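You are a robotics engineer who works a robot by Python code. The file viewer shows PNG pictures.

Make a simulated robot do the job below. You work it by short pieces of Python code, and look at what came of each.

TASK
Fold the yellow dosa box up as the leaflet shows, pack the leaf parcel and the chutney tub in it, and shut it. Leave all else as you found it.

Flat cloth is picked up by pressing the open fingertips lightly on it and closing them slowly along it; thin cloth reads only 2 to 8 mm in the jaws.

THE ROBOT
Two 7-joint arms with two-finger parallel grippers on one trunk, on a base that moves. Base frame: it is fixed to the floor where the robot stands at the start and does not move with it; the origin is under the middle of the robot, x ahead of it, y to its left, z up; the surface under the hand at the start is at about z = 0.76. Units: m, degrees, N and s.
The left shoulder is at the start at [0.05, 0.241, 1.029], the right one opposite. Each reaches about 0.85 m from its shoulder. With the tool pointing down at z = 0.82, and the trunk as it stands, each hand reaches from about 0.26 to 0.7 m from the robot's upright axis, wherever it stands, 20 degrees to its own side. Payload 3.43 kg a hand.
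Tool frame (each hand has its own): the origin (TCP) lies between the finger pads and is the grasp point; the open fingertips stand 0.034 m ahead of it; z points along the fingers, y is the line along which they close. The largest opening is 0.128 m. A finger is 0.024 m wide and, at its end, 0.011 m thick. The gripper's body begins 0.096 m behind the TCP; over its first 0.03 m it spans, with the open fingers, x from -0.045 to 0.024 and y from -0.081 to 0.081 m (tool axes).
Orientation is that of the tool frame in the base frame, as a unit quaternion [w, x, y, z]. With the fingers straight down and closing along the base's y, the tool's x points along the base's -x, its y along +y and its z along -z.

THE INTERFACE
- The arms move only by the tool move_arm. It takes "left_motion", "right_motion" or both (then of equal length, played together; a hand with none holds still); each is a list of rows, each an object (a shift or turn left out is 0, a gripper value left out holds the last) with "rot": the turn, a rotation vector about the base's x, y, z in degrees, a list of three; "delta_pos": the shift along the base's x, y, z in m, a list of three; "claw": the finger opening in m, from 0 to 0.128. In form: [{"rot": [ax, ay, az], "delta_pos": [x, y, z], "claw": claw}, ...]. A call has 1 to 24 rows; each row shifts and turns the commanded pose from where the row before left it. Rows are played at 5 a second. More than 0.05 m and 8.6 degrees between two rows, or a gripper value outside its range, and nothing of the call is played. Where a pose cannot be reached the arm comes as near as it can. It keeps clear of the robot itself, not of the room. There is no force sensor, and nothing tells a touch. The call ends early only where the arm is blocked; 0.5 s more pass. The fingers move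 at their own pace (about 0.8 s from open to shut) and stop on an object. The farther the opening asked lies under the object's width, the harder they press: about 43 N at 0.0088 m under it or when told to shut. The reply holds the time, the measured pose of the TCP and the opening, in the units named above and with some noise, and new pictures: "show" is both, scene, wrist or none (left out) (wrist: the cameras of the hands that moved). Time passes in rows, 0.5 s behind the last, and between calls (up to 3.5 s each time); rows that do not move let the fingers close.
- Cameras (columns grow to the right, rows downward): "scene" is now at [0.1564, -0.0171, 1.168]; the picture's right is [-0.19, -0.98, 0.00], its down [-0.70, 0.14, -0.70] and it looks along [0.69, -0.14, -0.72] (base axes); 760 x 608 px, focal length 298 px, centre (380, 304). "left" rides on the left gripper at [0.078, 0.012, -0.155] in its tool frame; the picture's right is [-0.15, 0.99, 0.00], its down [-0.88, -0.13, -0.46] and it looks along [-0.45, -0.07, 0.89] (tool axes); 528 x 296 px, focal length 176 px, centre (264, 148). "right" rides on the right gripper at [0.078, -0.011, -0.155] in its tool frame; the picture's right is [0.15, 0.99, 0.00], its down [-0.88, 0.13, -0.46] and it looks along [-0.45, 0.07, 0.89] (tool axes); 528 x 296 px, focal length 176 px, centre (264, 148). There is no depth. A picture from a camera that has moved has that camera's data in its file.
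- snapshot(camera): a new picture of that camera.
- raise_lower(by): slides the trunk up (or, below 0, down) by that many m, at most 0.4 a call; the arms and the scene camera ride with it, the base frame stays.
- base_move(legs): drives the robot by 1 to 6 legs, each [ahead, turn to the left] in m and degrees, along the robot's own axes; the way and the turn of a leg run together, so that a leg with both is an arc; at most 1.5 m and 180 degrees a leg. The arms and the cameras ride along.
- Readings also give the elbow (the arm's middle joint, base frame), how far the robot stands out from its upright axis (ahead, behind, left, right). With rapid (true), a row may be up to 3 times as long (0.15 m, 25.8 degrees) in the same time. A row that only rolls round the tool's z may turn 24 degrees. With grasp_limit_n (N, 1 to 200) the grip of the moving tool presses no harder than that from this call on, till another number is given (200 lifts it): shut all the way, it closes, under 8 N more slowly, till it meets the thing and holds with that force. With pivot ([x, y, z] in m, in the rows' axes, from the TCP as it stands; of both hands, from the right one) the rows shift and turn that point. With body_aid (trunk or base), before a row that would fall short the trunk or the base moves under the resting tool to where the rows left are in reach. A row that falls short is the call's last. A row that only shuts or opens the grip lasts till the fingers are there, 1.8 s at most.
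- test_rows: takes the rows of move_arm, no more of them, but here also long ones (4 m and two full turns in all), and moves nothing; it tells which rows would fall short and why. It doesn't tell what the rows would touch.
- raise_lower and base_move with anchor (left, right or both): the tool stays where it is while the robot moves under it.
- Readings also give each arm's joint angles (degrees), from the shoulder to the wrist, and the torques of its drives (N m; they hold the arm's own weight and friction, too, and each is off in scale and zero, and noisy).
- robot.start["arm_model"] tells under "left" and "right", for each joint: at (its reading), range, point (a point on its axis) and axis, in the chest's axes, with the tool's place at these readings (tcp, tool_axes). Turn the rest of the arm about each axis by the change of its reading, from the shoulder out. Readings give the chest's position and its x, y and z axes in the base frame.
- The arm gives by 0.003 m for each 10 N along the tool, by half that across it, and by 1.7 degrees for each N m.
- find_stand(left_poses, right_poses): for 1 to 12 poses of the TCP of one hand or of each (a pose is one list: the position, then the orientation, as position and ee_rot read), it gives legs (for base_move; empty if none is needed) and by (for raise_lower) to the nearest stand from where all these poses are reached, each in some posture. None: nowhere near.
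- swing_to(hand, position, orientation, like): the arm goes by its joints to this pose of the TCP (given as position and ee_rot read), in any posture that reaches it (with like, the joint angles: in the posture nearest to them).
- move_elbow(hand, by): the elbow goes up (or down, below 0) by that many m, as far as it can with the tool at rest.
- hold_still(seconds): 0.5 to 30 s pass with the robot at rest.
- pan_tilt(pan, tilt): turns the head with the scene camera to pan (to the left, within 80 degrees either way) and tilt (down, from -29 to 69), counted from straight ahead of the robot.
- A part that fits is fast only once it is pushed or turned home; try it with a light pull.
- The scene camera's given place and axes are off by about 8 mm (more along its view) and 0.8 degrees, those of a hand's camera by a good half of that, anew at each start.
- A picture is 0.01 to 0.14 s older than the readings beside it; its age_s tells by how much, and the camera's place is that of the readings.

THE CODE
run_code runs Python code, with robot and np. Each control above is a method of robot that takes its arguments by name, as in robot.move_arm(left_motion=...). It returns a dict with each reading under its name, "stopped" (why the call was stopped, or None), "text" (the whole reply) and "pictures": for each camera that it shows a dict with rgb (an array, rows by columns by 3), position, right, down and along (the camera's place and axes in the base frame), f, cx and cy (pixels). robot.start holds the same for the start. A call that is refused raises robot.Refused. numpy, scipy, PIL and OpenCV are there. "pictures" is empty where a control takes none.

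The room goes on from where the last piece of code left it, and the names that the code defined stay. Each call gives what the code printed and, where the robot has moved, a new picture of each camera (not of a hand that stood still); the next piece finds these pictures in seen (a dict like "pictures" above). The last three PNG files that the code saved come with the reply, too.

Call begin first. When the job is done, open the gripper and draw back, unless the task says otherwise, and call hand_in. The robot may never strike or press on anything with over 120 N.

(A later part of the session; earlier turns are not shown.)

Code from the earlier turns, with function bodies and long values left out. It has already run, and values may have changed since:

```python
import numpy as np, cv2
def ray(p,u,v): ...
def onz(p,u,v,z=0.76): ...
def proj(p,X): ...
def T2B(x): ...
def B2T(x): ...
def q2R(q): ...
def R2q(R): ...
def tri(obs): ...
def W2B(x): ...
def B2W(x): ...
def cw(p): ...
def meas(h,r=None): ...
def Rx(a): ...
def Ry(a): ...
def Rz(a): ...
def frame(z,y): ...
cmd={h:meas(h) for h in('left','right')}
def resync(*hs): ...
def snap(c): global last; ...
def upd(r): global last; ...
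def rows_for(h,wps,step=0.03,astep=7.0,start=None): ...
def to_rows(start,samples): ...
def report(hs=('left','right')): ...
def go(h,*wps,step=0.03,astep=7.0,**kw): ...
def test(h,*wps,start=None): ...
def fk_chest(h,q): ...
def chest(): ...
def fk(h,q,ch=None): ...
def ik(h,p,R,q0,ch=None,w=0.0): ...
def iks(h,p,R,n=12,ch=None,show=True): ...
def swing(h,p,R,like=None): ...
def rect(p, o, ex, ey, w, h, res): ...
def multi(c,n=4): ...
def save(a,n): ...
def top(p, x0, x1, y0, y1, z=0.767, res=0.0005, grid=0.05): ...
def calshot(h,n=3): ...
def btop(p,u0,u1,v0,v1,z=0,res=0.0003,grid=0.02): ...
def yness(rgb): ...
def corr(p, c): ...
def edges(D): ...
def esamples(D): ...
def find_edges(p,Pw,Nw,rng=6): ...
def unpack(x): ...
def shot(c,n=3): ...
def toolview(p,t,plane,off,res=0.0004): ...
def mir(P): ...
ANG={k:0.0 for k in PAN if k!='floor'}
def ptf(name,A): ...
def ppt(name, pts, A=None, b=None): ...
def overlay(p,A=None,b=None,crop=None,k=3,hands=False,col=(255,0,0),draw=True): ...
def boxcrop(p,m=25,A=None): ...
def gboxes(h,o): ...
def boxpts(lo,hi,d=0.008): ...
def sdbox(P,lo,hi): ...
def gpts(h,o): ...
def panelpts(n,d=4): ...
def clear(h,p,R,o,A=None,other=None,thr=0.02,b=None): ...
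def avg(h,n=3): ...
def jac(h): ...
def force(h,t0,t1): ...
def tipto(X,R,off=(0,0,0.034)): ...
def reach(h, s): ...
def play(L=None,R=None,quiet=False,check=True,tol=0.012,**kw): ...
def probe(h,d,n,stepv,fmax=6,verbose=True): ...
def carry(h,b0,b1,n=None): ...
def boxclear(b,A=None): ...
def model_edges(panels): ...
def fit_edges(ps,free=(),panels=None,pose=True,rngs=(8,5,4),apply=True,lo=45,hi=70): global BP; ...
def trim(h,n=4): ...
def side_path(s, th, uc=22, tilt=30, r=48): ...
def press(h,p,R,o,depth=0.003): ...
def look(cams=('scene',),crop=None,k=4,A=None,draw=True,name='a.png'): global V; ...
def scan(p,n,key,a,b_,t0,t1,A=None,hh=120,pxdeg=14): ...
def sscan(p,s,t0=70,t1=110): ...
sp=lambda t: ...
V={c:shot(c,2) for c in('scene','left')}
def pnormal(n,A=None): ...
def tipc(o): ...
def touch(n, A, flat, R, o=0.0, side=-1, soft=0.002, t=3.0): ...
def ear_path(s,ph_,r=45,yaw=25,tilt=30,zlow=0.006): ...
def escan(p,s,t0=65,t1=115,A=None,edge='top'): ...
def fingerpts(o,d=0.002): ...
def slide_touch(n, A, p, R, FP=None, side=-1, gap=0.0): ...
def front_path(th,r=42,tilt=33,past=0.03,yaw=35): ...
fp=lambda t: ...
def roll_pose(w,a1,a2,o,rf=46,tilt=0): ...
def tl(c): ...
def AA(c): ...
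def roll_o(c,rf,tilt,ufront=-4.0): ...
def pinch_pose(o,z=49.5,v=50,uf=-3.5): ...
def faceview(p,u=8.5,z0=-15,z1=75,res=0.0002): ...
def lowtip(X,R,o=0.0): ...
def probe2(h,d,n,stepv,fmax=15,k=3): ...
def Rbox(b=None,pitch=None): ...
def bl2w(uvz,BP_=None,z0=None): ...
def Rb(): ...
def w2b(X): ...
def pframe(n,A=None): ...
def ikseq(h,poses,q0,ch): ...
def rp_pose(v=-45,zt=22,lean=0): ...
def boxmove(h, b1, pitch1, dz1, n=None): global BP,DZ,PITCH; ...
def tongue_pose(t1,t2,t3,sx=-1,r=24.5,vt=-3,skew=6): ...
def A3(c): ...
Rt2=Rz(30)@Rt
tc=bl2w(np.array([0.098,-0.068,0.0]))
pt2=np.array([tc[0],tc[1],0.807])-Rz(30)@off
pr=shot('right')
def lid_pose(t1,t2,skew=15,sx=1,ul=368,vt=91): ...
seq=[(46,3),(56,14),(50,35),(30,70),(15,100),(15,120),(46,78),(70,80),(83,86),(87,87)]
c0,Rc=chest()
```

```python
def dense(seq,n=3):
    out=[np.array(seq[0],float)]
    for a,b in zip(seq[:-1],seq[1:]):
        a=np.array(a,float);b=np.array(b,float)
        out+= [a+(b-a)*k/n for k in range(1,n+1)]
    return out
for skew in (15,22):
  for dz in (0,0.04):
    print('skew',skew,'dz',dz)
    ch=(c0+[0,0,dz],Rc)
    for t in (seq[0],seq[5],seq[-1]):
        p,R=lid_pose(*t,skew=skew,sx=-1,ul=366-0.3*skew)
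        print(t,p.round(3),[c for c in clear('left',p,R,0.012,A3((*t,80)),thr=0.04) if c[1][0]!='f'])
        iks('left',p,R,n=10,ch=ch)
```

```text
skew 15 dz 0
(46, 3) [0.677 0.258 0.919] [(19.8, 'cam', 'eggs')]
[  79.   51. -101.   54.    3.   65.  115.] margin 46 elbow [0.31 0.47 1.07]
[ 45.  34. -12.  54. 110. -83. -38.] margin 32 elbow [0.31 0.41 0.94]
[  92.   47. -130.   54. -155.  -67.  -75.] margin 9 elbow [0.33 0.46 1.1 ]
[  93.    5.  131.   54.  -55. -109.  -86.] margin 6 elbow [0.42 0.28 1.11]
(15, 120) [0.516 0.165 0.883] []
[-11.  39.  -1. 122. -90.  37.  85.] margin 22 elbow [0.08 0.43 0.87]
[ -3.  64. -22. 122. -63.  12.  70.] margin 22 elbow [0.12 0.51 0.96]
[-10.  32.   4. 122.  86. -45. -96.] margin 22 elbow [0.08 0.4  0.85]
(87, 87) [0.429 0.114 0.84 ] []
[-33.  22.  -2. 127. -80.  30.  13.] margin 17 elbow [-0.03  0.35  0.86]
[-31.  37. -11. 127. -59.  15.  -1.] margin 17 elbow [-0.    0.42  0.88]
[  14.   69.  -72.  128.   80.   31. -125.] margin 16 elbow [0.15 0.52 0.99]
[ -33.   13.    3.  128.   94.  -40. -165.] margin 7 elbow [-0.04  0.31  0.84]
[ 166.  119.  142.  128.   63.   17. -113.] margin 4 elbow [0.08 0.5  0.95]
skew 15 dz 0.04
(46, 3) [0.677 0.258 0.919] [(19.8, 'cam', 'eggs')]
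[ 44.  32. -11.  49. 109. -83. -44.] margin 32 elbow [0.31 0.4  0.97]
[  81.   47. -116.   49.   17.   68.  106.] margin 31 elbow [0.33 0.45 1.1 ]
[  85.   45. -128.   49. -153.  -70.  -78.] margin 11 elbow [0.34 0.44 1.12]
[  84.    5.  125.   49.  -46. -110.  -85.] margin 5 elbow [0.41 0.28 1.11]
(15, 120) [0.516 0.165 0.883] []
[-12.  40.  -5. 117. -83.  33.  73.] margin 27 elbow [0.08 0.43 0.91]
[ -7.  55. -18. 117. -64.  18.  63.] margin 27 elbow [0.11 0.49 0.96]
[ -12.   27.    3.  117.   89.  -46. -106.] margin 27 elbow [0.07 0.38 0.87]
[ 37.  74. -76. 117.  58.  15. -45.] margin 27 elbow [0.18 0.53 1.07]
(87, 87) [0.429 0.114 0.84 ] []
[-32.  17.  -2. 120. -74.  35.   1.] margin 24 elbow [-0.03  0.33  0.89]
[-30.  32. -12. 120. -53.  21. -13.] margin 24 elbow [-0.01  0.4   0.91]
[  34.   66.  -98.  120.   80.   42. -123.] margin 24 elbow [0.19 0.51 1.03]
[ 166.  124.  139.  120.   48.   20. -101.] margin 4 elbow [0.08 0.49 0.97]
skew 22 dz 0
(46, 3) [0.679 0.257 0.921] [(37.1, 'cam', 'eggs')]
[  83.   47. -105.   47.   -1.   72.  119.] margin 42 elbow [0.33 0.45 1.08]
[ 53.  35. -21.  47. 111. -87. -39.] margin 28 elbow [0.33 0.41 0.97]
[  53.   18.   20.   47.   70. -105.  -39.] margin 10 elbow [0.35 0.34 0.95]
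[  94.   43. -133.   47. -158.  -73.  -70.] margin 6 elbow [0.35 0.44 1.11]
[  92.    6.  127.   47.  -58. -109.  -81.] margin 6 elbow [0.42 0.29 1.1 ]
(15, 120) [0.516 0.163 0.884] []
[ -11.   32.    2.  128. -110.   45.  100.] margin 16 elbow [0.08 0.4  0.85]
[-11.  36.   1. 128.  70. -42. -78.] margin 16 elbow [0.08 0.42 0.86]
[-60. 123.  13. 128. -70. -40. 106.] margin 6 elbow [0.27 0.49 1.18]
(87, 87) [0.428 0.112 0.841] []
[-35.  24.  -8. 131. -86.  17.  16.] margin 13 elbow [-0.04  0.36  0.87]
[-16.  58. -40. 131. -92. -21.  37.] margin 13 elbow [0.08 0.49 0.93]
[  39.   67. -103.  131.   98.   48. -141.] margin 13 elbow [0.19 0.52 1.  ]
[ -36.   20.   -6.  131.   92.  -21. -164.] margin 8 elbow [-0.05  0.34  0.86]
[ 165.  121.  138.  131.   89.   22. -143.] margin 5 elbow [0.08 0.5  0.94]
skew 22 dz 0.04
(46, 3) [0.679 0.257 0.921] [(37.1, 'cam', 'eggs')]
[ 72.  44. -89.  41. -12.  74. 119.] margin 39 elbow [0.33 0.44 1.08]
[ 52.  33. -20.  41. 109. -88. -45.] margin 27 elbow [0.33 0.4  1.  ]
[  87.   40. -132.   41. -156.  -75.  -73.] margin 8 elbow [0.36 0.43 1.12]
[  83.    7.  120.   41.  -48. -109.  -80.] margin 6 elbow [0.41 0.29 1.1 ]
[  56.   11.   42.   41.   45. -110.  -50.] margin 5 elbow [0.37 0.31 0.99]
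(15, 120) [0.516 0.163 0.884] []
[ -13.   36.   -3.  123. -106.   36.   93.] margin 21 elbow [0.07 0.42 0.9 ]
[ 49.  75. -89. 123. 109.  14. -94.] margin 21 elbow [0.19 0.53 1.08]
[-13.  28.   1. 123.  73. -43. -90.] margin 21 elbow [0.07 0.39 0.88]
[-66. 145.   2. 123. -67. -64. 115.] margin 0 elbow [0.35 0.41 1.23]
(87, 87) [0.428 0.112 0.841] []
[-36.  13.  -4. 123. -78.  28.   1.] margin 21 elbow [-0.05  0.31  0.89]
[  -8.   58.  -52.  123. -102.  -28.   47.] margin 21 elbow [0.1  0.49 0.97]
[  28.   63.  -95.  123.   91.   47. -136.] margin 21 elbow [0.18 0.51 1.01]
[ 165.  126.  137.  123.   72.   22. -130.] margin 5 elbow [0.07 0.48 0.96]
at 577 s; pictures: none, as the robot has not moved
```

```python
D_=dense(seq,3)
def runseq(skew,sx,q0,ch):
    q=np.array(q0,float); out=[]
    for t in D_:
        p,R=lid_pose(*t,skew=skew,sx=sx,ul=366-0.3*skew)
        q,e,m=ik('left',p,R,q,ch=ch)
        out.append(np.r_[q,e,m])
    return np.array(out)
for (skew,sx,q0) in [(15,-1,[79,51,-101,54,3,65,115]),(5,1,[85,52,-120,62,-150,-60,95])]:
    for d in [(0,0,0),(-0.02,0,0.03),(0,-0.03,0.03),(0.03,-0.06,0.03)]:
        o=runseq(skew,sx,q0,(c0+np.array(d),Rc))
        print(skew,sx,d,'q4',o[:,3].min().round(),o[:,3].max().round(),'|q6|min',np.abs(o[:,5]).min().round(),'err',o[:,7].max().round(4),'margin',o[:,8].min().round(),'end',o[-1,:7].round())
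```

```text
15 -1 (0, 0, 0) q4 54.0 135.0 |q6|min 1.0 err 0.0004 margin 9.0 end [-29.  42. -15. 127. -41.  11. -17.]
15 -1 (-0.02, 0, 0.03) q4 40.0 127.0 |q6|min 1.0 err 0.0002 margin 17.0 end [-24.  40. -19. 120. -36.  14. -24.]
15 -1 (0, -0.03, 0.03) q4 43.0 128.0 |q6|min 12.0 err 0.0006 margin 16.0 end [  -9.   66.  -47.  121.   55.   27. -103.]
15 -1 (0.03, -0.06, 0.03) q4 49.0 130.0 |q6|min 21.0 err 0.0003 margin 14.0 end [  36.   77. -105.  122.   68.   48. -111.]
5 1 (0, 0, 0) q4 62.0 126.0 |q6|min 23.0 err 0.0002 margin 6.0 end [  37.   72.  -92.  122. -119.  -33.  -99.]
5 1 (-0.02, 0, 0.03) q4 50.0 118.0 |q6|min 25.0 err 0.0001 margin 9.0 end [  28.   67.  -82.  114. -128.  -32.  -91.]
5 1 (0, -0.03, 0.03) q4 52.0 119.0 |q6|min 31.0 err 0.0001 margin 7.0 end [  40.   72.  -99.  114. -126.  -41.  -92.]
5 1 (0.03, -0.06, 0.03) q4 56.0 121.0 |q6|min 36.0 err 0.0001 margin 4.0 end [  51.   77. -116.  115. -127.  -48.  -93.]
at 577 s; pictures: none, as the robot has not moved
```

```python
seqA=[(46,3),(56,14),(48,35),(28,70),(15,100),(15,120),(30,99),(46,78)]
rp=rp_pose(v=-50,lean=20); print(rp[0], clear('right',rp[0],rp[1],0.045,thr=0.03))
q=np.array([77,45,-96,55,15,52,136.])
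for t in dense(seqA,2):
    p,R=tongue_pose(t[0],t[1],80)
    q,e,m=ik('left',p,R,q)
    A=A3((t[0],t[1],80))
    cl=[c for c in clear('left',p,R,0.004,A,other=(rp[0],rp[1],0.011),thr=0.03) if c[2]!='tongue']
    cr=[c for c in clear('right',rp[0],rp[1],0.011,A,thr=0.035) if c[2] in('lid','tongue','red')]
    print(t,p.round(3),q.round(),round(m),cl,cr)
```

```text
[ 0.5114 -0.0521  0.8154] [(17.4, 'f+tip', 'flap'), (17.4, 'f-tip', 'front'), (17.4, 'f-tip', 'spine'), (17.9, 'f+tip', 'floor'), (19.4, 'f+tip', 'table'), (28.0, 'wrist', 'red')]
[46.  3.] [0.715 0.172 0.95 ] [ 62.  50. -70.  74. -14.  34.  45.] 70 [(12.7, 'f-tip', 'lid')] [(28.0, 'wrist', 'red')]
[51.   8.5] [0.687 0.156 0.967] [ 59.  54. -67.  86. -17.  26.  38.] 58 [(12.7, 'f-tip', 'lid')] [(28.0, 'wrist', 'red')]
[56. 14.] [0.658 0.139 0.979] [ 55.  57. -64.  96. -20.  20.  31.] 48 [(12.7, 'f-tip', 'lid')] [(28.0, 'wrist', 'red')]
[52.  24.5] [0.645 0.132 0.979] [ 52.  58. -62. 100. -22.  17.  25.] 44 [(12.7, 'f+tip', 'lid')] [(28.0, 'wrist', 'red')]
[48. 35.] [0.631 0.124 0.976] [ 48.  58. -59. 103. -25.  15.  20.] 41 [(12.7, 'f-tip', 'lid')] [(28.0, 'wrist', 'red')]
[38.  52.5] [0.619 0.117 0.966] [ 42.  57. -54. 105. -27.  13.  12.] 39 [(12.7, 'f-tip', 'lid')] [(28.0, 'wrist', 'red')]
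[28. 70.] [0.606 0.109 0.951] [ 35.  55. -50. 107. -31.  13.   3.] 37 [(12.7, 'f-tip', 'lid')] [(28.0, 'wrist', 'red')]
[21.5 85. ] [0.588 0.099 0.935] [ 28.  53. -45. 109. -35.  12.  -6.] 35 [(12.7, 'f-tip', 'lid')] [(28.0, 'wrist', 'red')]
[ 15. 100.] [0.572 0.089 0.916] [ 20.  50. -40. 110. -39.  13. -16.] 34 [(12.7, 'f+tip', 'lid'), (17.5, 'body', 'sL')] [(28.0, 'wrist', 'red')]
[ 15. 110.] [0.552 0.078 0.898] [ 13.  45. -36. 111. -43.  15. -27.] 33 [(10.8, 'body', 'sL'), (12.7, 'f-tip', 'lid')] [(28.0, 'wrist', 'red')]
[ 15. 120.] [0.536 0.069 0.875] [  6.  40. -31. 110. -47.  19. -40.] 34 [(10.8, 'body', 'sL'), (12.7, 'f-tip', 'lid')] [(28.0, 'wrist', 'red')]
[ 22.5 109.5] [0.538 0.07  0.89 ] [  9.  43. -33. 112. -46.  16. -35.] 32 [(10.8, 'body', 'sL'), (12.7, 'f-tip', 'lid')] [(28.0, 'wrist', 'red')]
[30. 99.] [0.54  0.071 0.904] [ 12.  46. -36. 114. -45.  13. -30.] 30 [(10.8, 'body', 'sL'), (12.7, 'f+tip', 'lid')] [(28.0, 'wrist', 'red')]
[38.  88.5] [0.54  0.071 0.917] [ 15.  49. -39. 116. -43.  10. -26.] 28 [(12.7, 'f-tip', 'lid'), (17.0, 'body', 'sL')] [(28.0, 'wrist', 'red')]
[46. 78.] [0.539 0.071 0.929] [ 18.  51. -41. 118. -42.   7. -22.] 26 [(12.7, 'f+tip', 'lid')] [(28.0, 'wrist', 'red')]
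at 577 s; pictures: none, as the robot has not moved
```

```python
print(fit_edges([V['scene'],V['right']],free=('back','lid','front')))
rp=rp_pose(v=-48,lean=15); print(rp[0], clear('right',rp[0],rp[1],0.04,thr=0.03))
for t in [(15,100),(15,120),(30,99),(46,78)]:
    print(t,[c for c in clear('right',rp[0],rp[1],0.011,A3((*t,80)),thr=0.05) if c[2] in('lid','tongue','red')])
go('right',(rp[0]-rp[1][:,2]*0.11,rp[1],0.042),step=0.025,quiet=True)
trim('right')
go('right',(rp[0]-rp[1][:,2]*0.055,rp[1],0.042),step=0.02)
look(('scene','right'))
```

```text
fit [ 0.4789 -0.0009 30.4872] {'back': 45.4, 'lid': 5.3, 'front': 94.7} n 156 med 0.28
[ 0.4789 -0.0009 30.4872 45.3824  5.3233 94.6839]
[ 0.509  -0.0491  0.8163] [(9.6, 'f+tip', 'flap'), (9.6, 'f+tip', 'spine'), (17.6, 'f-tip', 'front'), (20.4, 'f-tip', 'table')]
(15, 100) [(43.7, 'wrist', 'red')]
(15, 120) [(43.7, 'wrist', 'red')]
(30, 99) [(43.7, 'wrist', 'red')]
(46, 78) [(43.7, 'wrist', 'red')]
trim right [-1.8 -0.8  1.6] [0.05 0.06 0.04]
right pos [ 0.5177 -0.0628  0.868 ] err mm [ 1.4 -1.4 -1.5] rot err [-0.   0.2  0.1] open 0.0433 q [94.7, 27.3, -97.7, 89.8, -72.5, 77.0, -60.9]
at 582 s; pictures: scene, right, a.png
```

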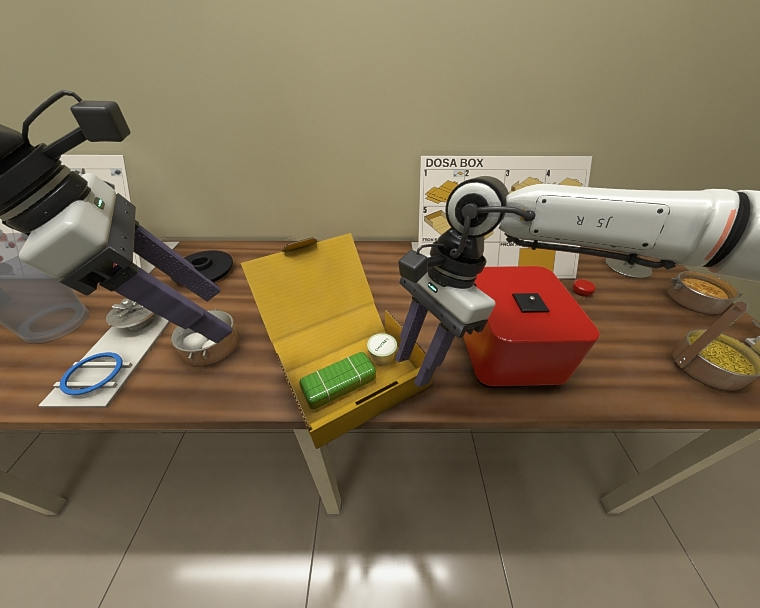

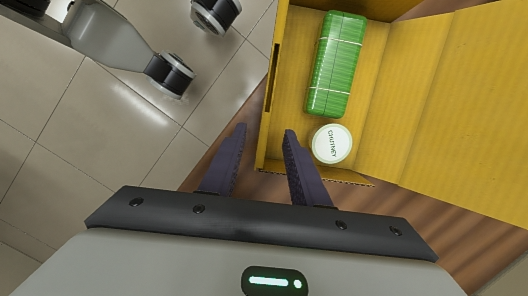

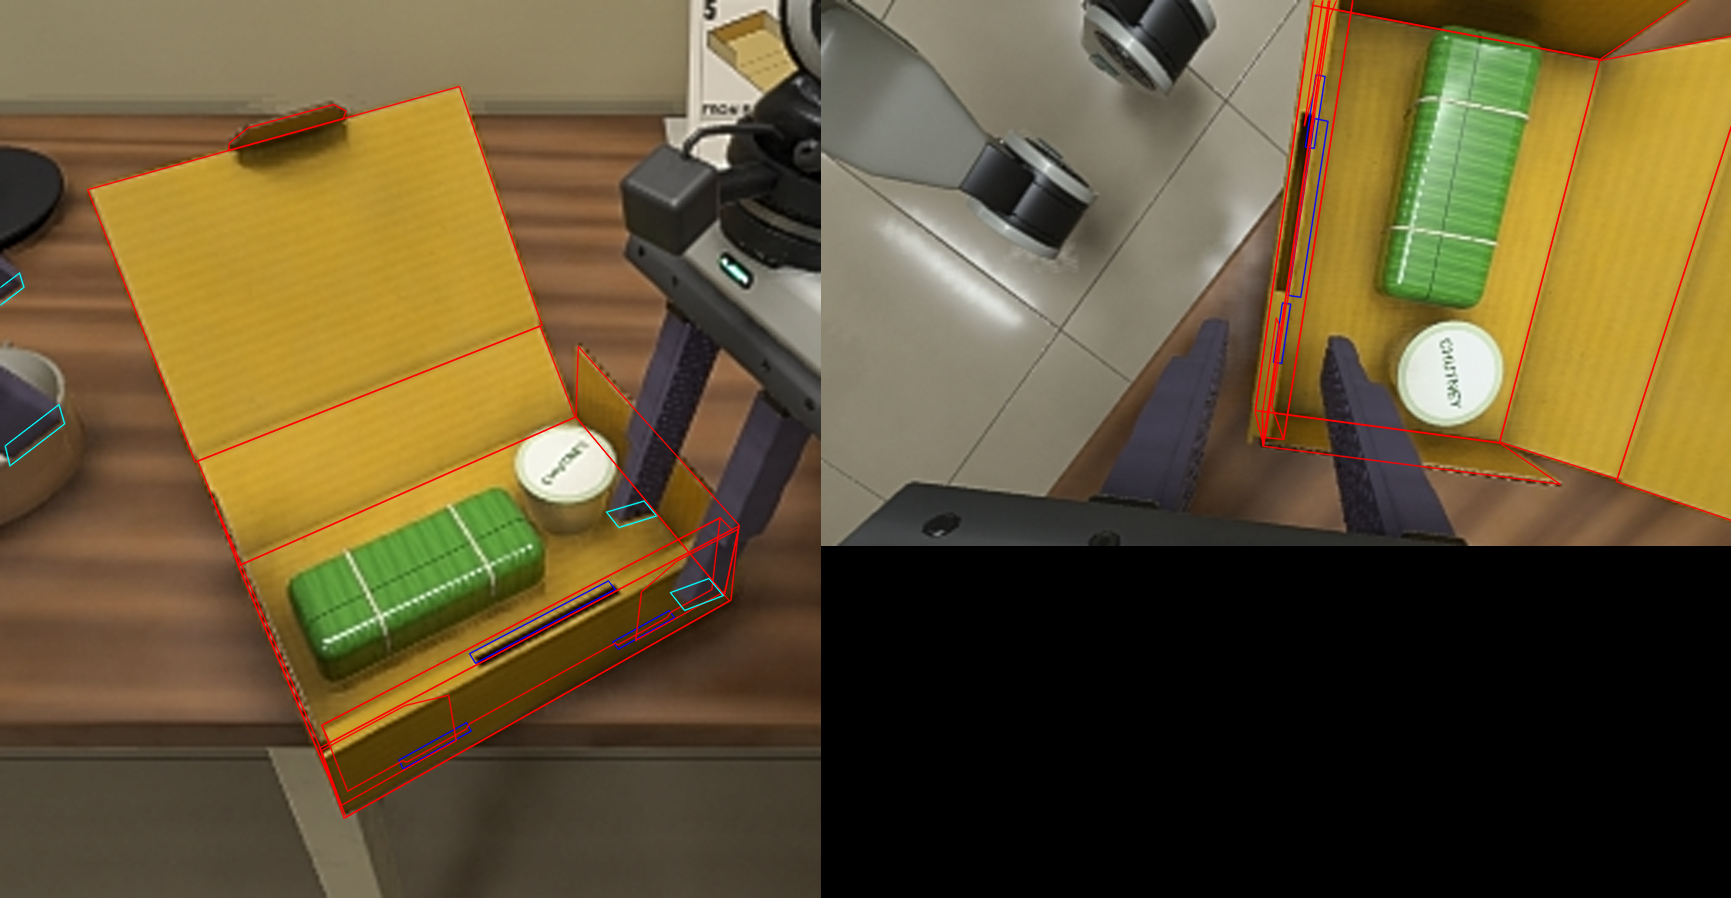

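```python
ANG['front']=88.3
print(fit_edges([V['scene'],V['right']],free=('back','lid'),rngs=(4,3,3)))
rp=rp_pose(v=-48,lean=15); print(rp[0], w2b(rp[0]))
look(('scene','right'))
```

```text
fit [ 0.4775 -0.0004 30.1544] {'back': 43.9, 'lid': 7.2} n 143 med 0.17
[ 0.4775 -0.0004 30.1544 43.9021  7.2265]
[ 0.5073 -0.0487  0.8163] [  1.5    -56.7998  54.8415]
at 582 s; pictures: a.png
```

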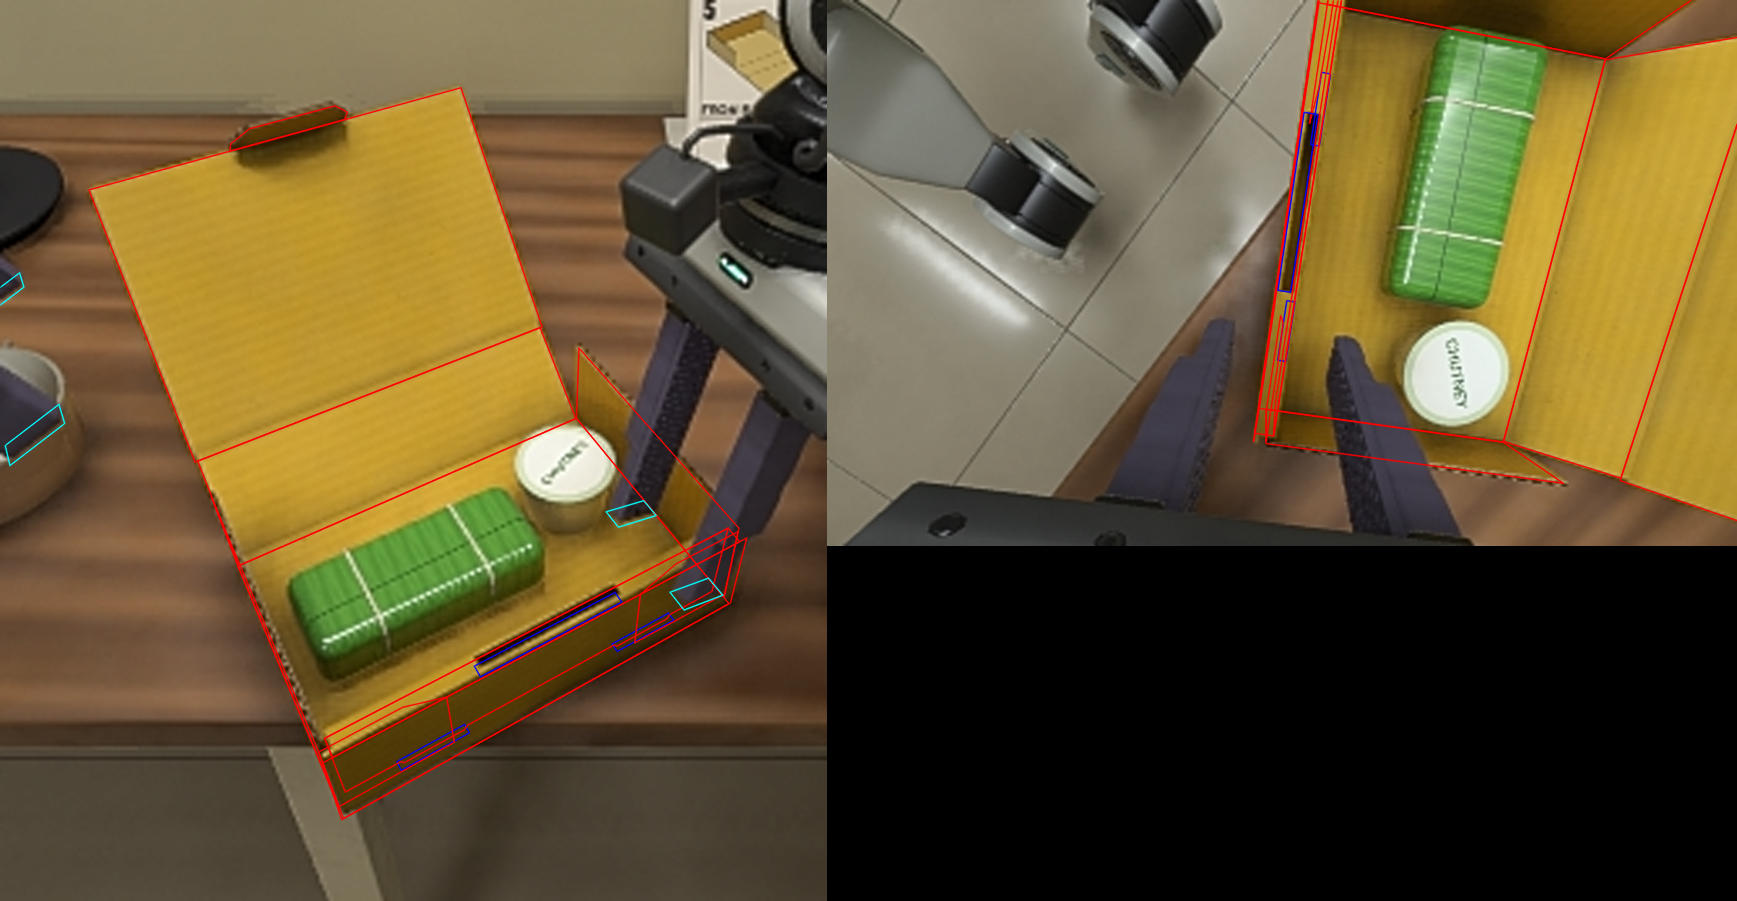

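```python
BP=np.array([0.4790,0.0,30.2]); ANG['front']=89; ANG['back']=45; ANG['lid']=5
rp=rp_pose(v=-48,lean=15); print(rp[0])
go('right',(rp[0]+[0,0,0.0],rp[1],0.042),step=0.015,quiet=True)
go('right',(rp[0],rp[1],0.02),quiet=True,grasp_limit_n=28)
go('right',(rp[0],rp[1],0.006))
# left: plan swing
p,R=tongue_pose(45,5,80,vt=3); F=pframe('tongue')
ppre=p+F[:,1]*0.125+[0,0,0.09]
o=ik('left',ppre,R,np.array([75,75,-85,90,10,44,80.])); print(o); q1=np.array(o[0])
report()
```

```text
[ 0.5089 -0.0483  0.8163]
right pos [ 0.5097 -0.0485  0.8157] err mm [ 0.8 -0.2 -0.6] rot err [-0.1 -0.   0.3] open 0.011 q [89.7, 25.4, -100.2, 90.1, -77.4, 71.6, -59.3]
(array([ 77.0232,  72.6631, -81.0237,  85.9731,  -6.3817,  42.4987,
        49.4106]), np.float64(5.6495734405582186e-05), np.float64(58.026894355258975))
left pos [0.5012 0.2197 1.0001] err mm [ 1.2 -0.3  0.1] rot err [ 0.1 -0.  -0.3] open 0.0777 q [78.1, 62.1, -53.7, 114.0, -80.8, 91.1, -7.7]
right pos [ 0.5097 -0.0485  0.8157] err mm [ 0.8 -0.2 -0.6] rot err [-0.1 -0.   0.3] open 0.011 q [89.7, 25.4, -100.2, 90.1, -77.4, 71.6, -59.3]
at 585 s; pictures: scene, right
```

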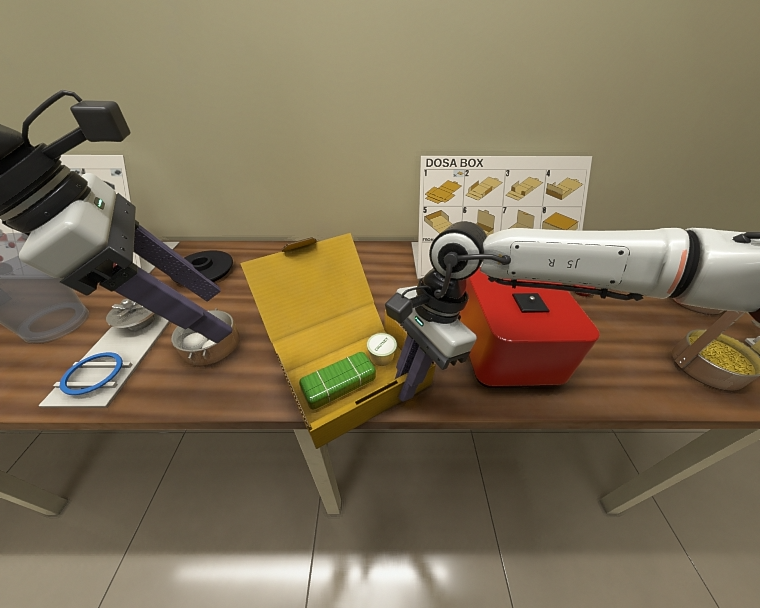

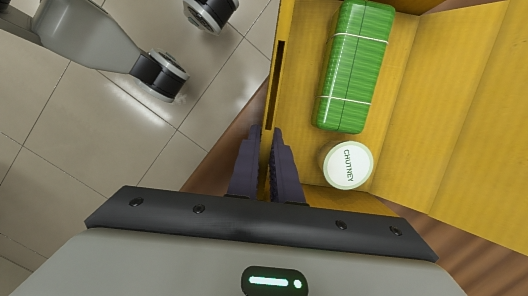

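```python
q0=np.array([78.1, 62.1, -53.7, 114.0, -80.8, 91.1, -7.7])
ok=True
for t in np.linspace(0,1,9):
    o=fk('left',q0+(q1-q0)*t)
    c=clear('left',o[0],o[1],0.03,thr=0.05)
    print(round(t,2),o[0].round(3),o[1][:,2].round(2),c)
    if c and c[0][0]<25: ok=False
if ok:
    pl_,Rl_=cmd['left']; go('left',(pl_,Rl_,0.03),quiet=True)
    swing('left',ppre,R,like=list(q1))
```

```text
0.0 [0.5   0.22  0.999] [ 0.21 -0.37 -0.91] []
0.12 [0.495 0.202 0.996] [ 0.11 -0.51 -0.85] []
0.25 [0.496 0.188 1.   ] [ 0.05 -0.65 -0.76] []
0.38 [0.504 0.179 1.009] [ 0.04 -0.77 -0.64] []
0.5 [0.521 0.178 1.021] [ 0.07 -0.86 -0.51] []
0.62 [0.547 0.188 1.033] [ 0.15 -0.92 -0.37] []
0.75 [0.578 0.208 1.041] [ 0.26 -0.93 -0.25] []
0.88 [0.613 0.24  1.045] [ 0.4  -0.9  -0.15] []
1.0 [0.647 0.285 1.041] [ 0.56 -0.83 -0.08] []
left pos [0.647  0.2857 1.0412] err mm [0.5 0.9 0.4] rot err [-0.2  0.2  0.2] open 0.0305 q [76.8, 72.7, -81.0, 85.9, -6.3, 42.4, 49.5]
at 590 s; pictures: scene, left
```

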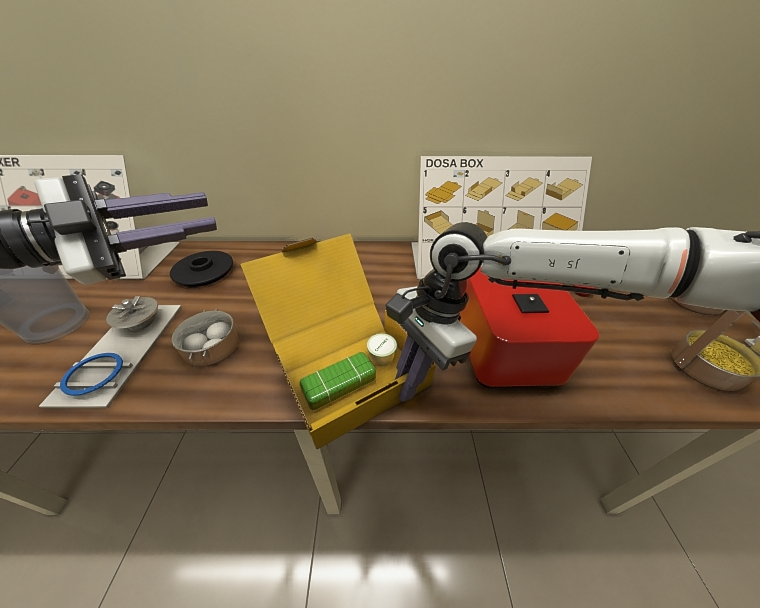

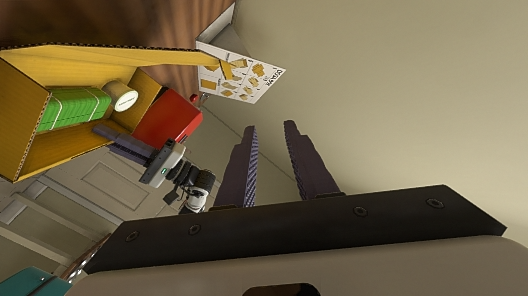

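```python
go('left',(p+F[:,1]*0.115,R,0.03),step=0.02,quiet=True)
trim('left')
ps=shot('scene'); pl=shot('left'); pr=shot('right')
print(fit_edges([ps,pl,pr],free=('back','lid'),rngs=(4,3,3),apply=False))
look(('scene','left'))
```

```text
trim left [-0.6  0.7  0.8] [0.04 0.11 0.22]
fit [ 0.4777 -0.0009 30.5608] {'back': 44.8, 'lid': 6.7} n 149 med 0.36
[ 0.4777 -0.0009 30.5608 44.7666  6.7064]
at 594 s; pictures: scene, left, a.png
```

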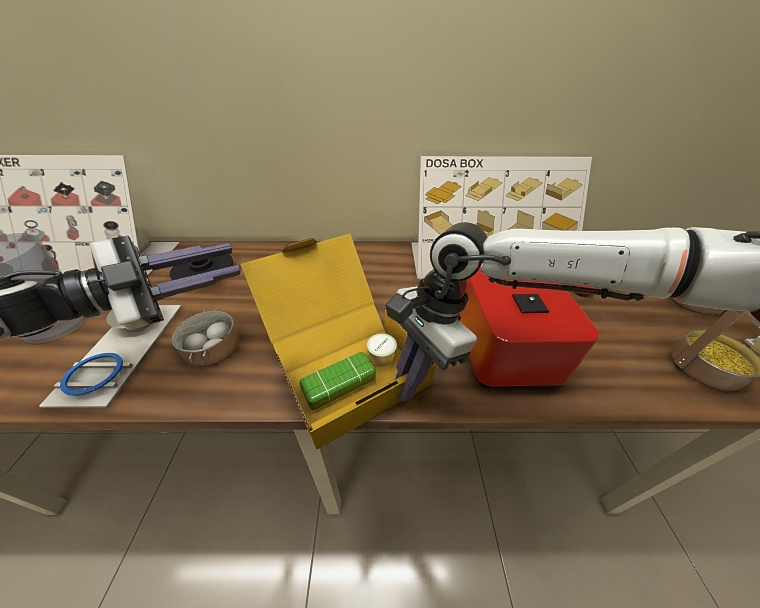

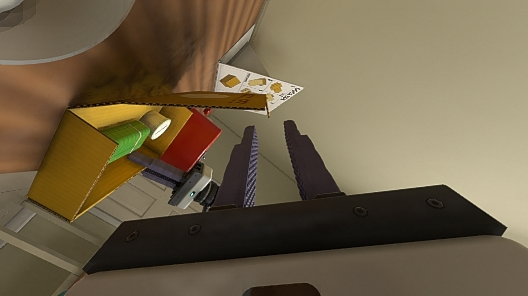

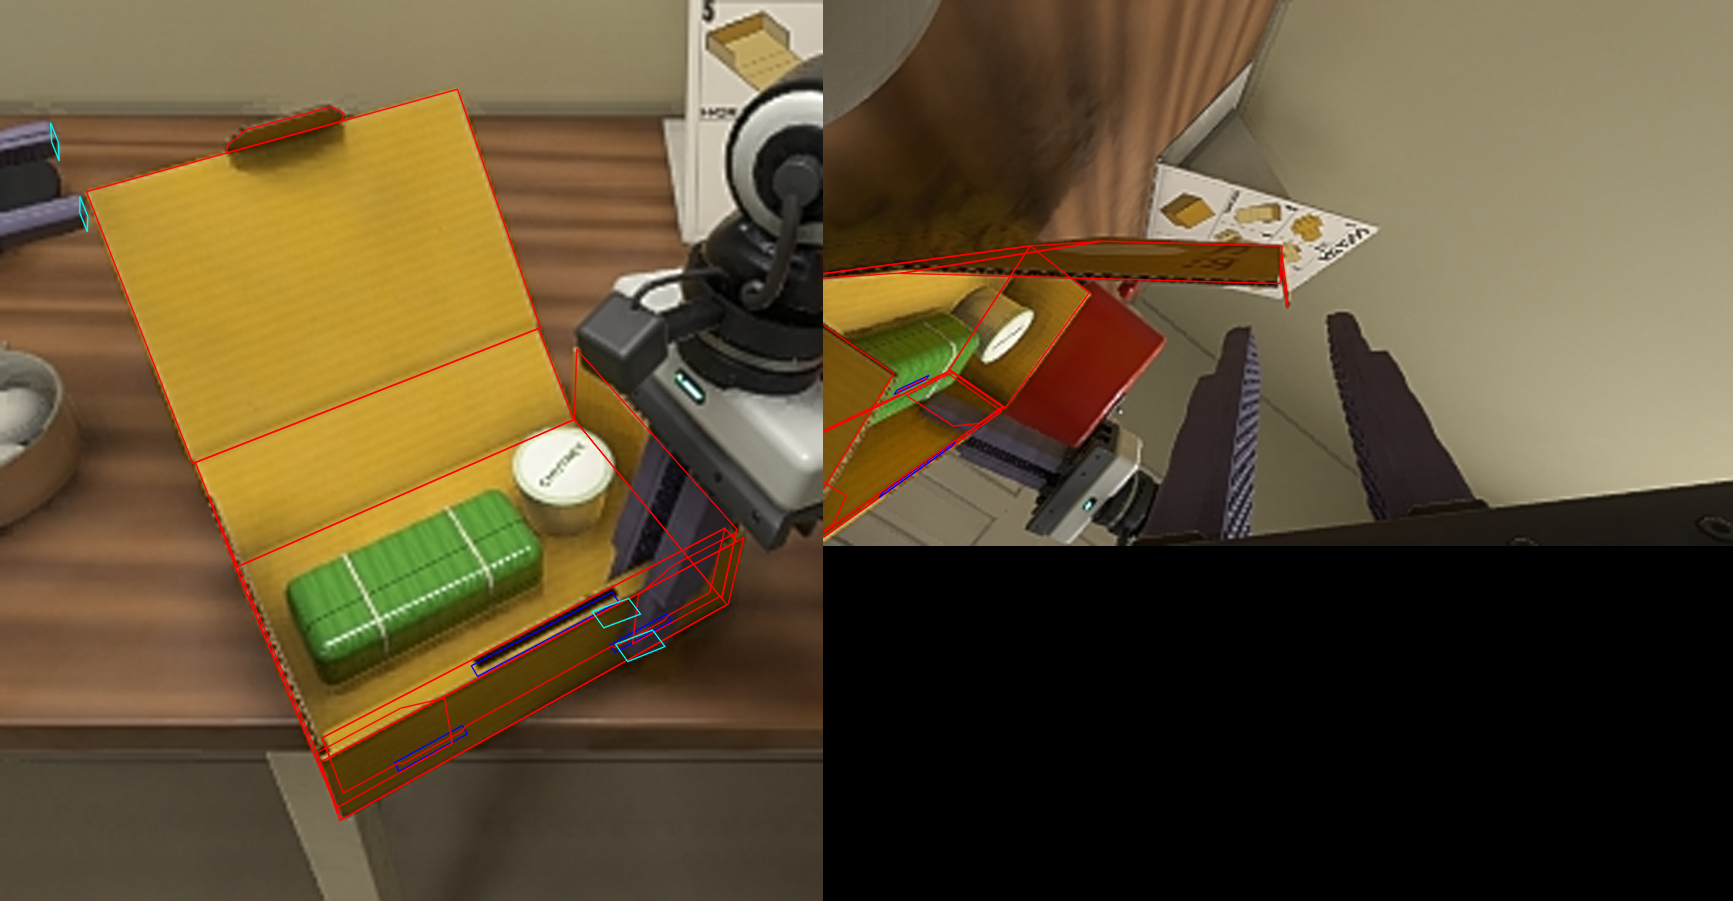

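```python
Fl=pframe('lid')
p0=p-Fl[:,0]*0.001
go('left',(p0+F[:,1]*0.05,R,0.03),(p0,R,0.03),step=0.018)
go('left',(p0,R,0.012),quiet=True,grasp_limit_n=22)
go('left',(p0,R,0.0))
look(('scene','left'))
```

```text
left pos [0.7098 0.1765 0.949 ] err mm [ 0.9  0.1 -1.1] rot err [-0.1  0.2 -0.6] open 0.0305 q [69.4, 52.1, -82.3, 75.2, -0.8, 33.4, 35.9]
left pos [0.7095 0.1767 0.9488] err mm [ 0.7  0.3 -1.3] rot err [-0.2  0.1 -0. ] open 0.0021 q [68.9, 52.3, -81.8, 75.8, -0.5, 32.6, 35.5]
at 598 s; pictures: scene, left, a.png
```

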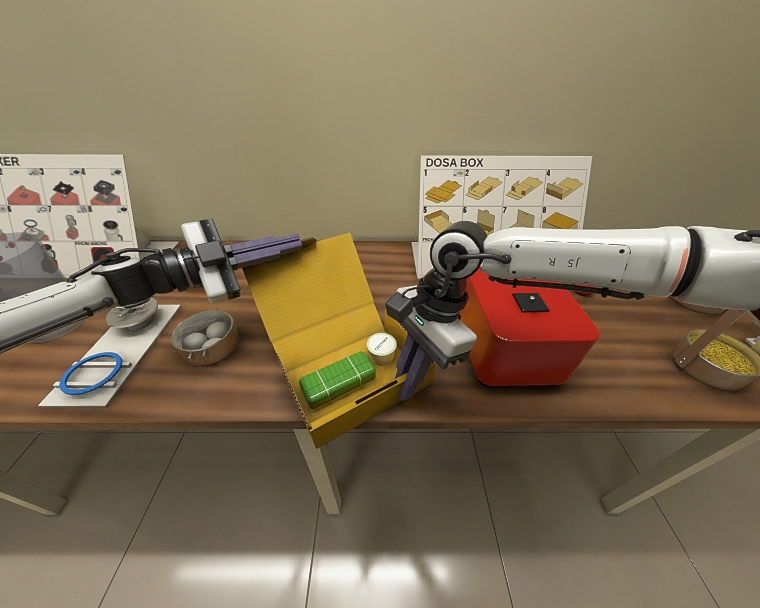

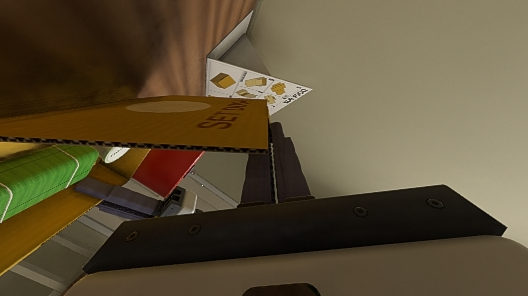

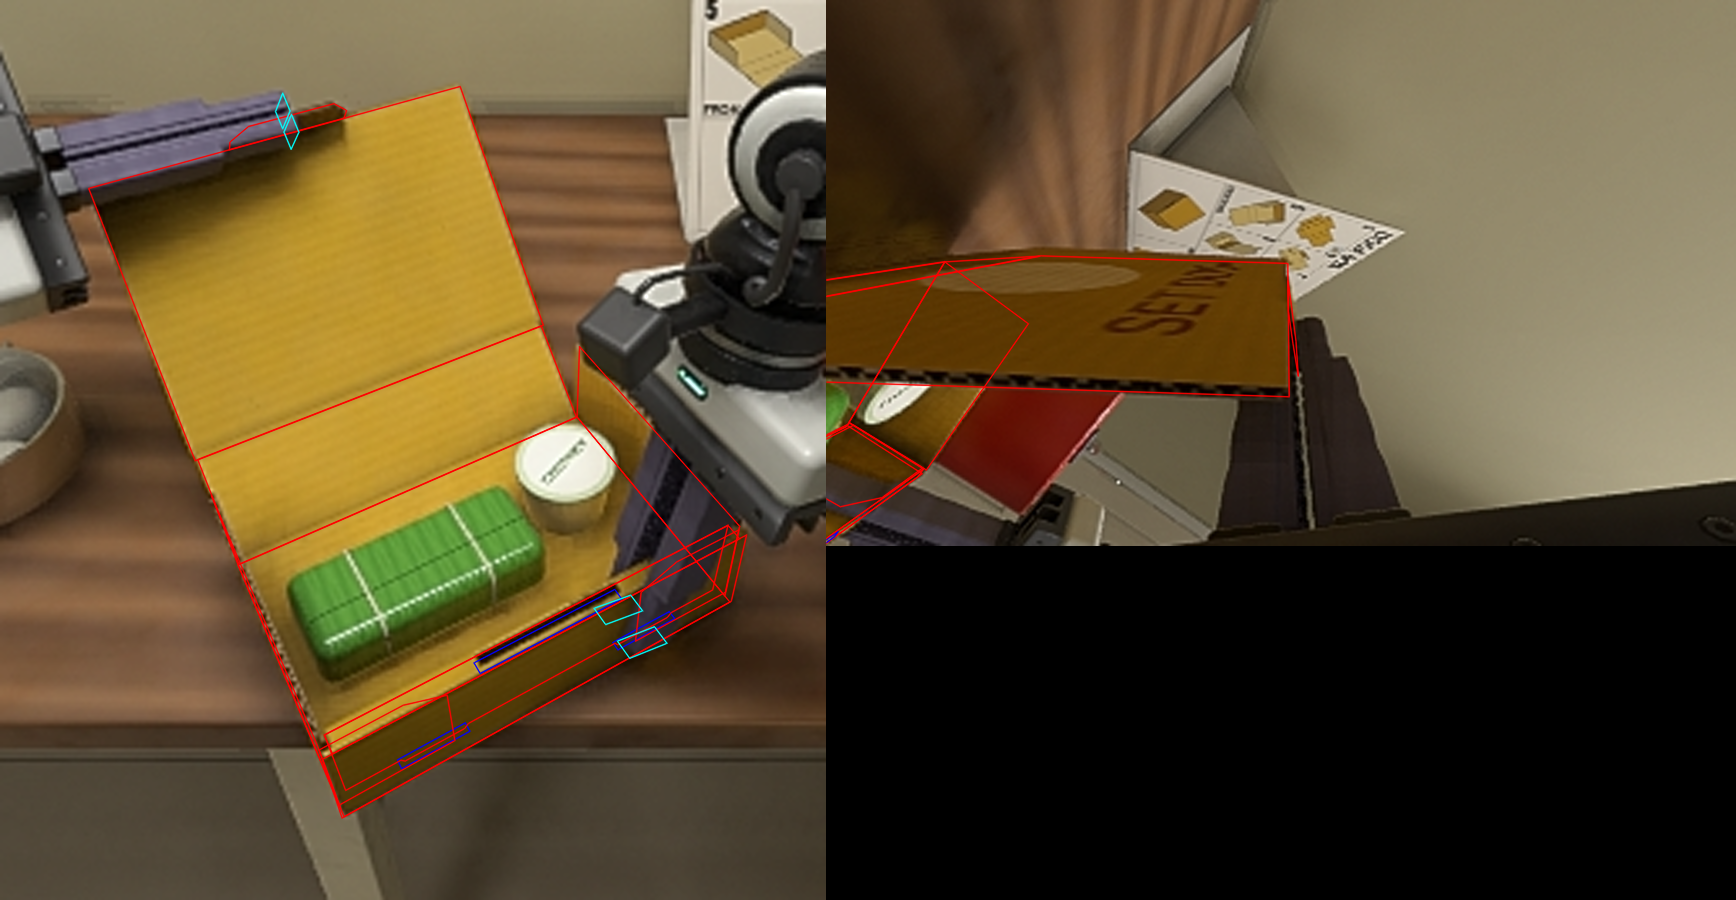

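```python
def tp(ts,n=4): return [tongue_pose(t[0],t[1],80,vt=3) for t in dense(ts,n)[1:]]
full=tp([(45,5),(58,18),(50,40),(28,72),(15,100),(15,120)],2)
test('left',*full)
go('left',*tp([(45,5),(58,18),(50,40)],5),step=0.015,astep=4)
ANG.update(back=50,lid=40)
report()
look(('scene','left','right'))
```

```text
every row is in reach
left pos [0.6105 0.1186 0.9791] err mm [2.1 0.7 3.6] rot err [ 0.2 -0.6  0.1] open 0.0021 q [49.9, 61.2, -62.7, 108.8, -11.0, 10.2, -0.2]
left pos [0.6105 0.1186 0.9791] err mm [2.1 0.7 3.6] rot err [ 0.2 -0.6  0.1] open 0.0021 q [49.9, 61.2, -62.7, 108.8, -11.0, 10.2, -0.2]
right pos [ 0.51   -0.0486  0.8157] err mm [ 1.1 -0.3 -0.6] rot err [ 0.  -0.2  0.3] open 0.0109 q [90.1, 25.4, -100.7, 90.1, -77.1, 71.2, -59.4]
at 602 s; pictures: scene, left, a.png
```

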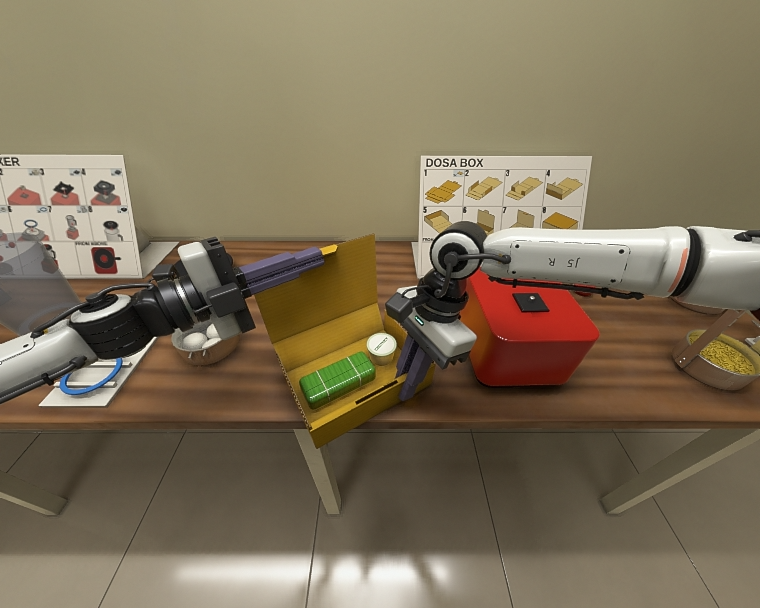

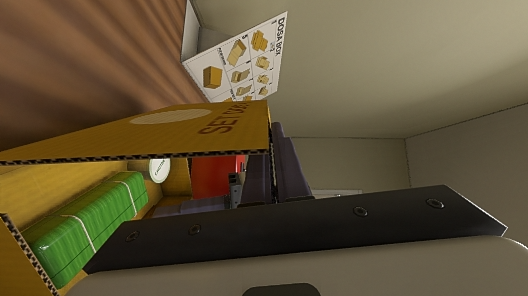

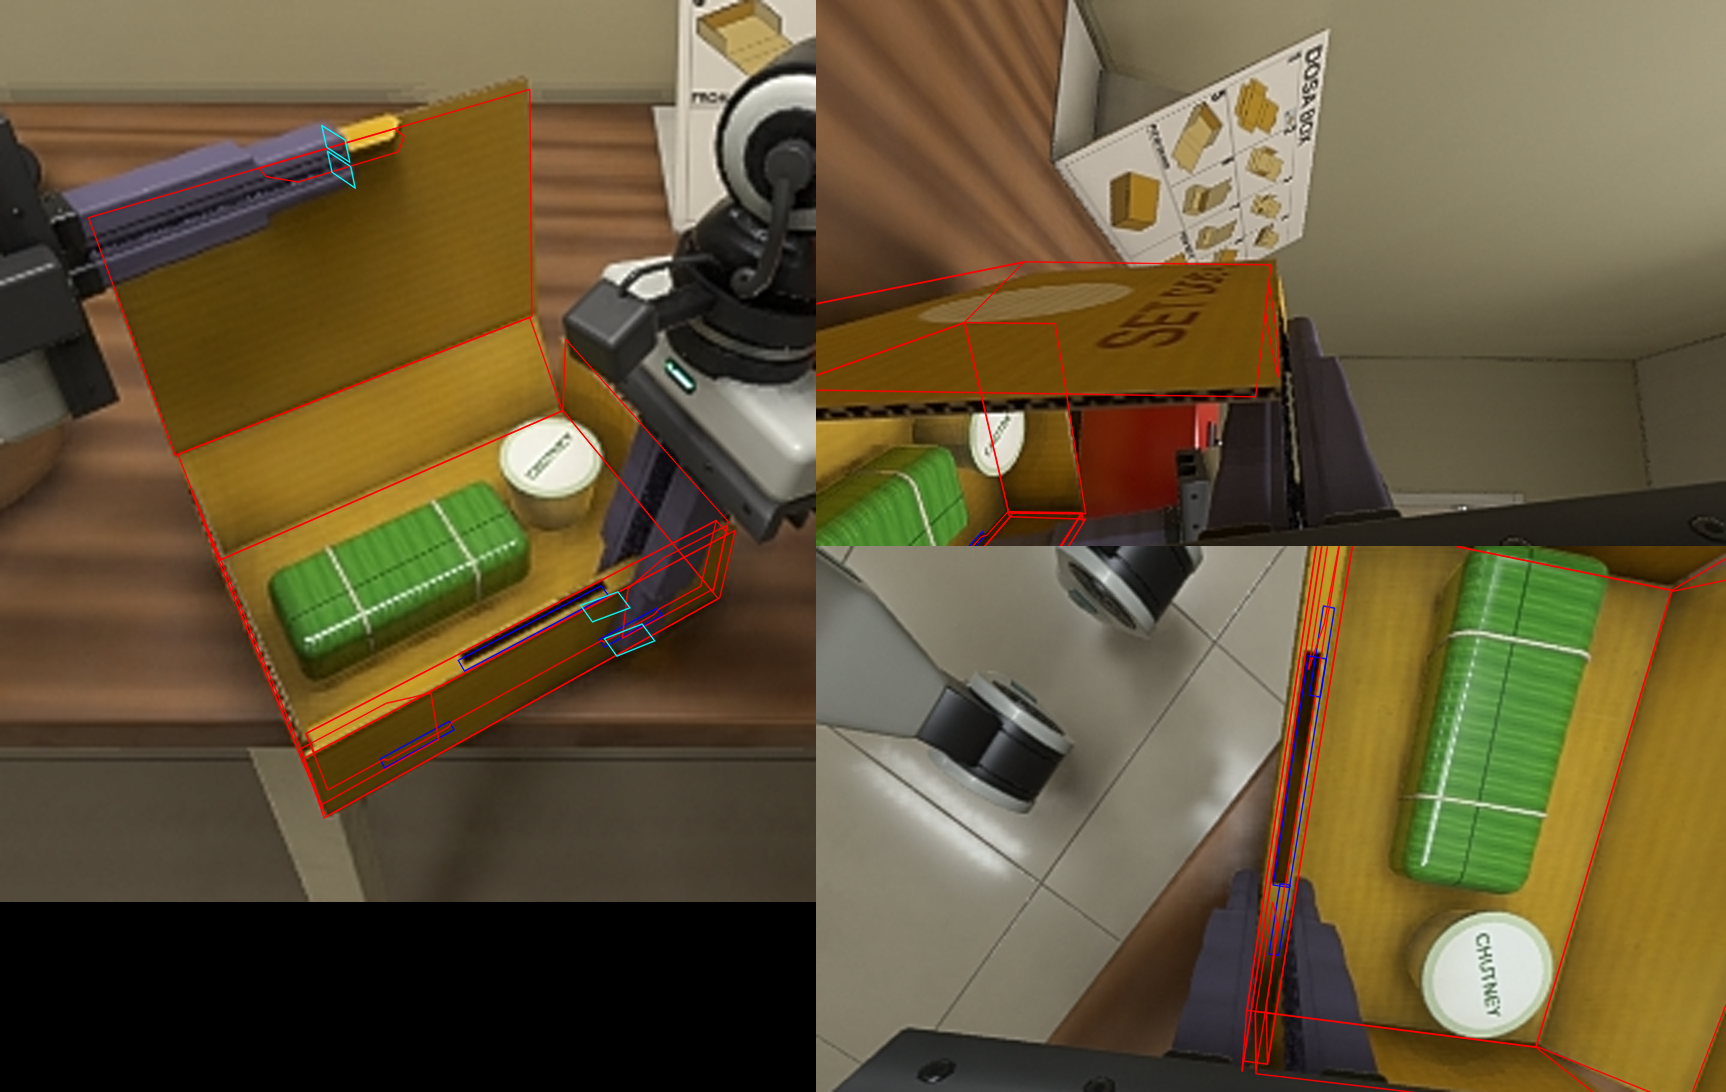

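```python
go('left',*tp([(50,40),(28,72),(15,100)],6),step=0.012,astep=3)
ANG.update(back=15,lid=100)
report()
ps=shot('scene'); pl=shot('left'); pr=shot('right')
b0=BP.copy()
print(fit_edges([ps,pr],free=('back','lid'),pose=False,rngs=(8,5,3)))
look(('scene','left','right'))
```

```text
left pos [0.5688 0.0947 0.9188] err mm [0.8 0.3 2.7] rot err [ 0.3 -0.6  0.1] open 0.0021 q [23.8, 53.4, -44.9, 111.7, -23.3, 10.5, -28.6]
left pos [0.5688 0.0947 0.9188] err mm [0.8 0.3 2.7] rot err [ 0.3 -0.6  0.1] open 0.0021 q [23.8, 53.4, -44.9, 111.7, -23.3, 10.5, -28.6]
right pos [ 0.5101 -0.0487  0.8157] err mm [ 1.2 -0.3 -0.6] rot err [ 0.  -0.2  0.3] open 0.0109 q [90.1, 25.4, -100.7, 90.1, -77.0, 71.2, -59.4]
fit [ 0.479 -0.    30.2  ] {'back': 18.8, 'lid': 95.4} n 34 med 0.21
[ 0.479  -0.     30.2    18.7844 95.4371]
at 604 s; pictures: scene, left, a.png
```

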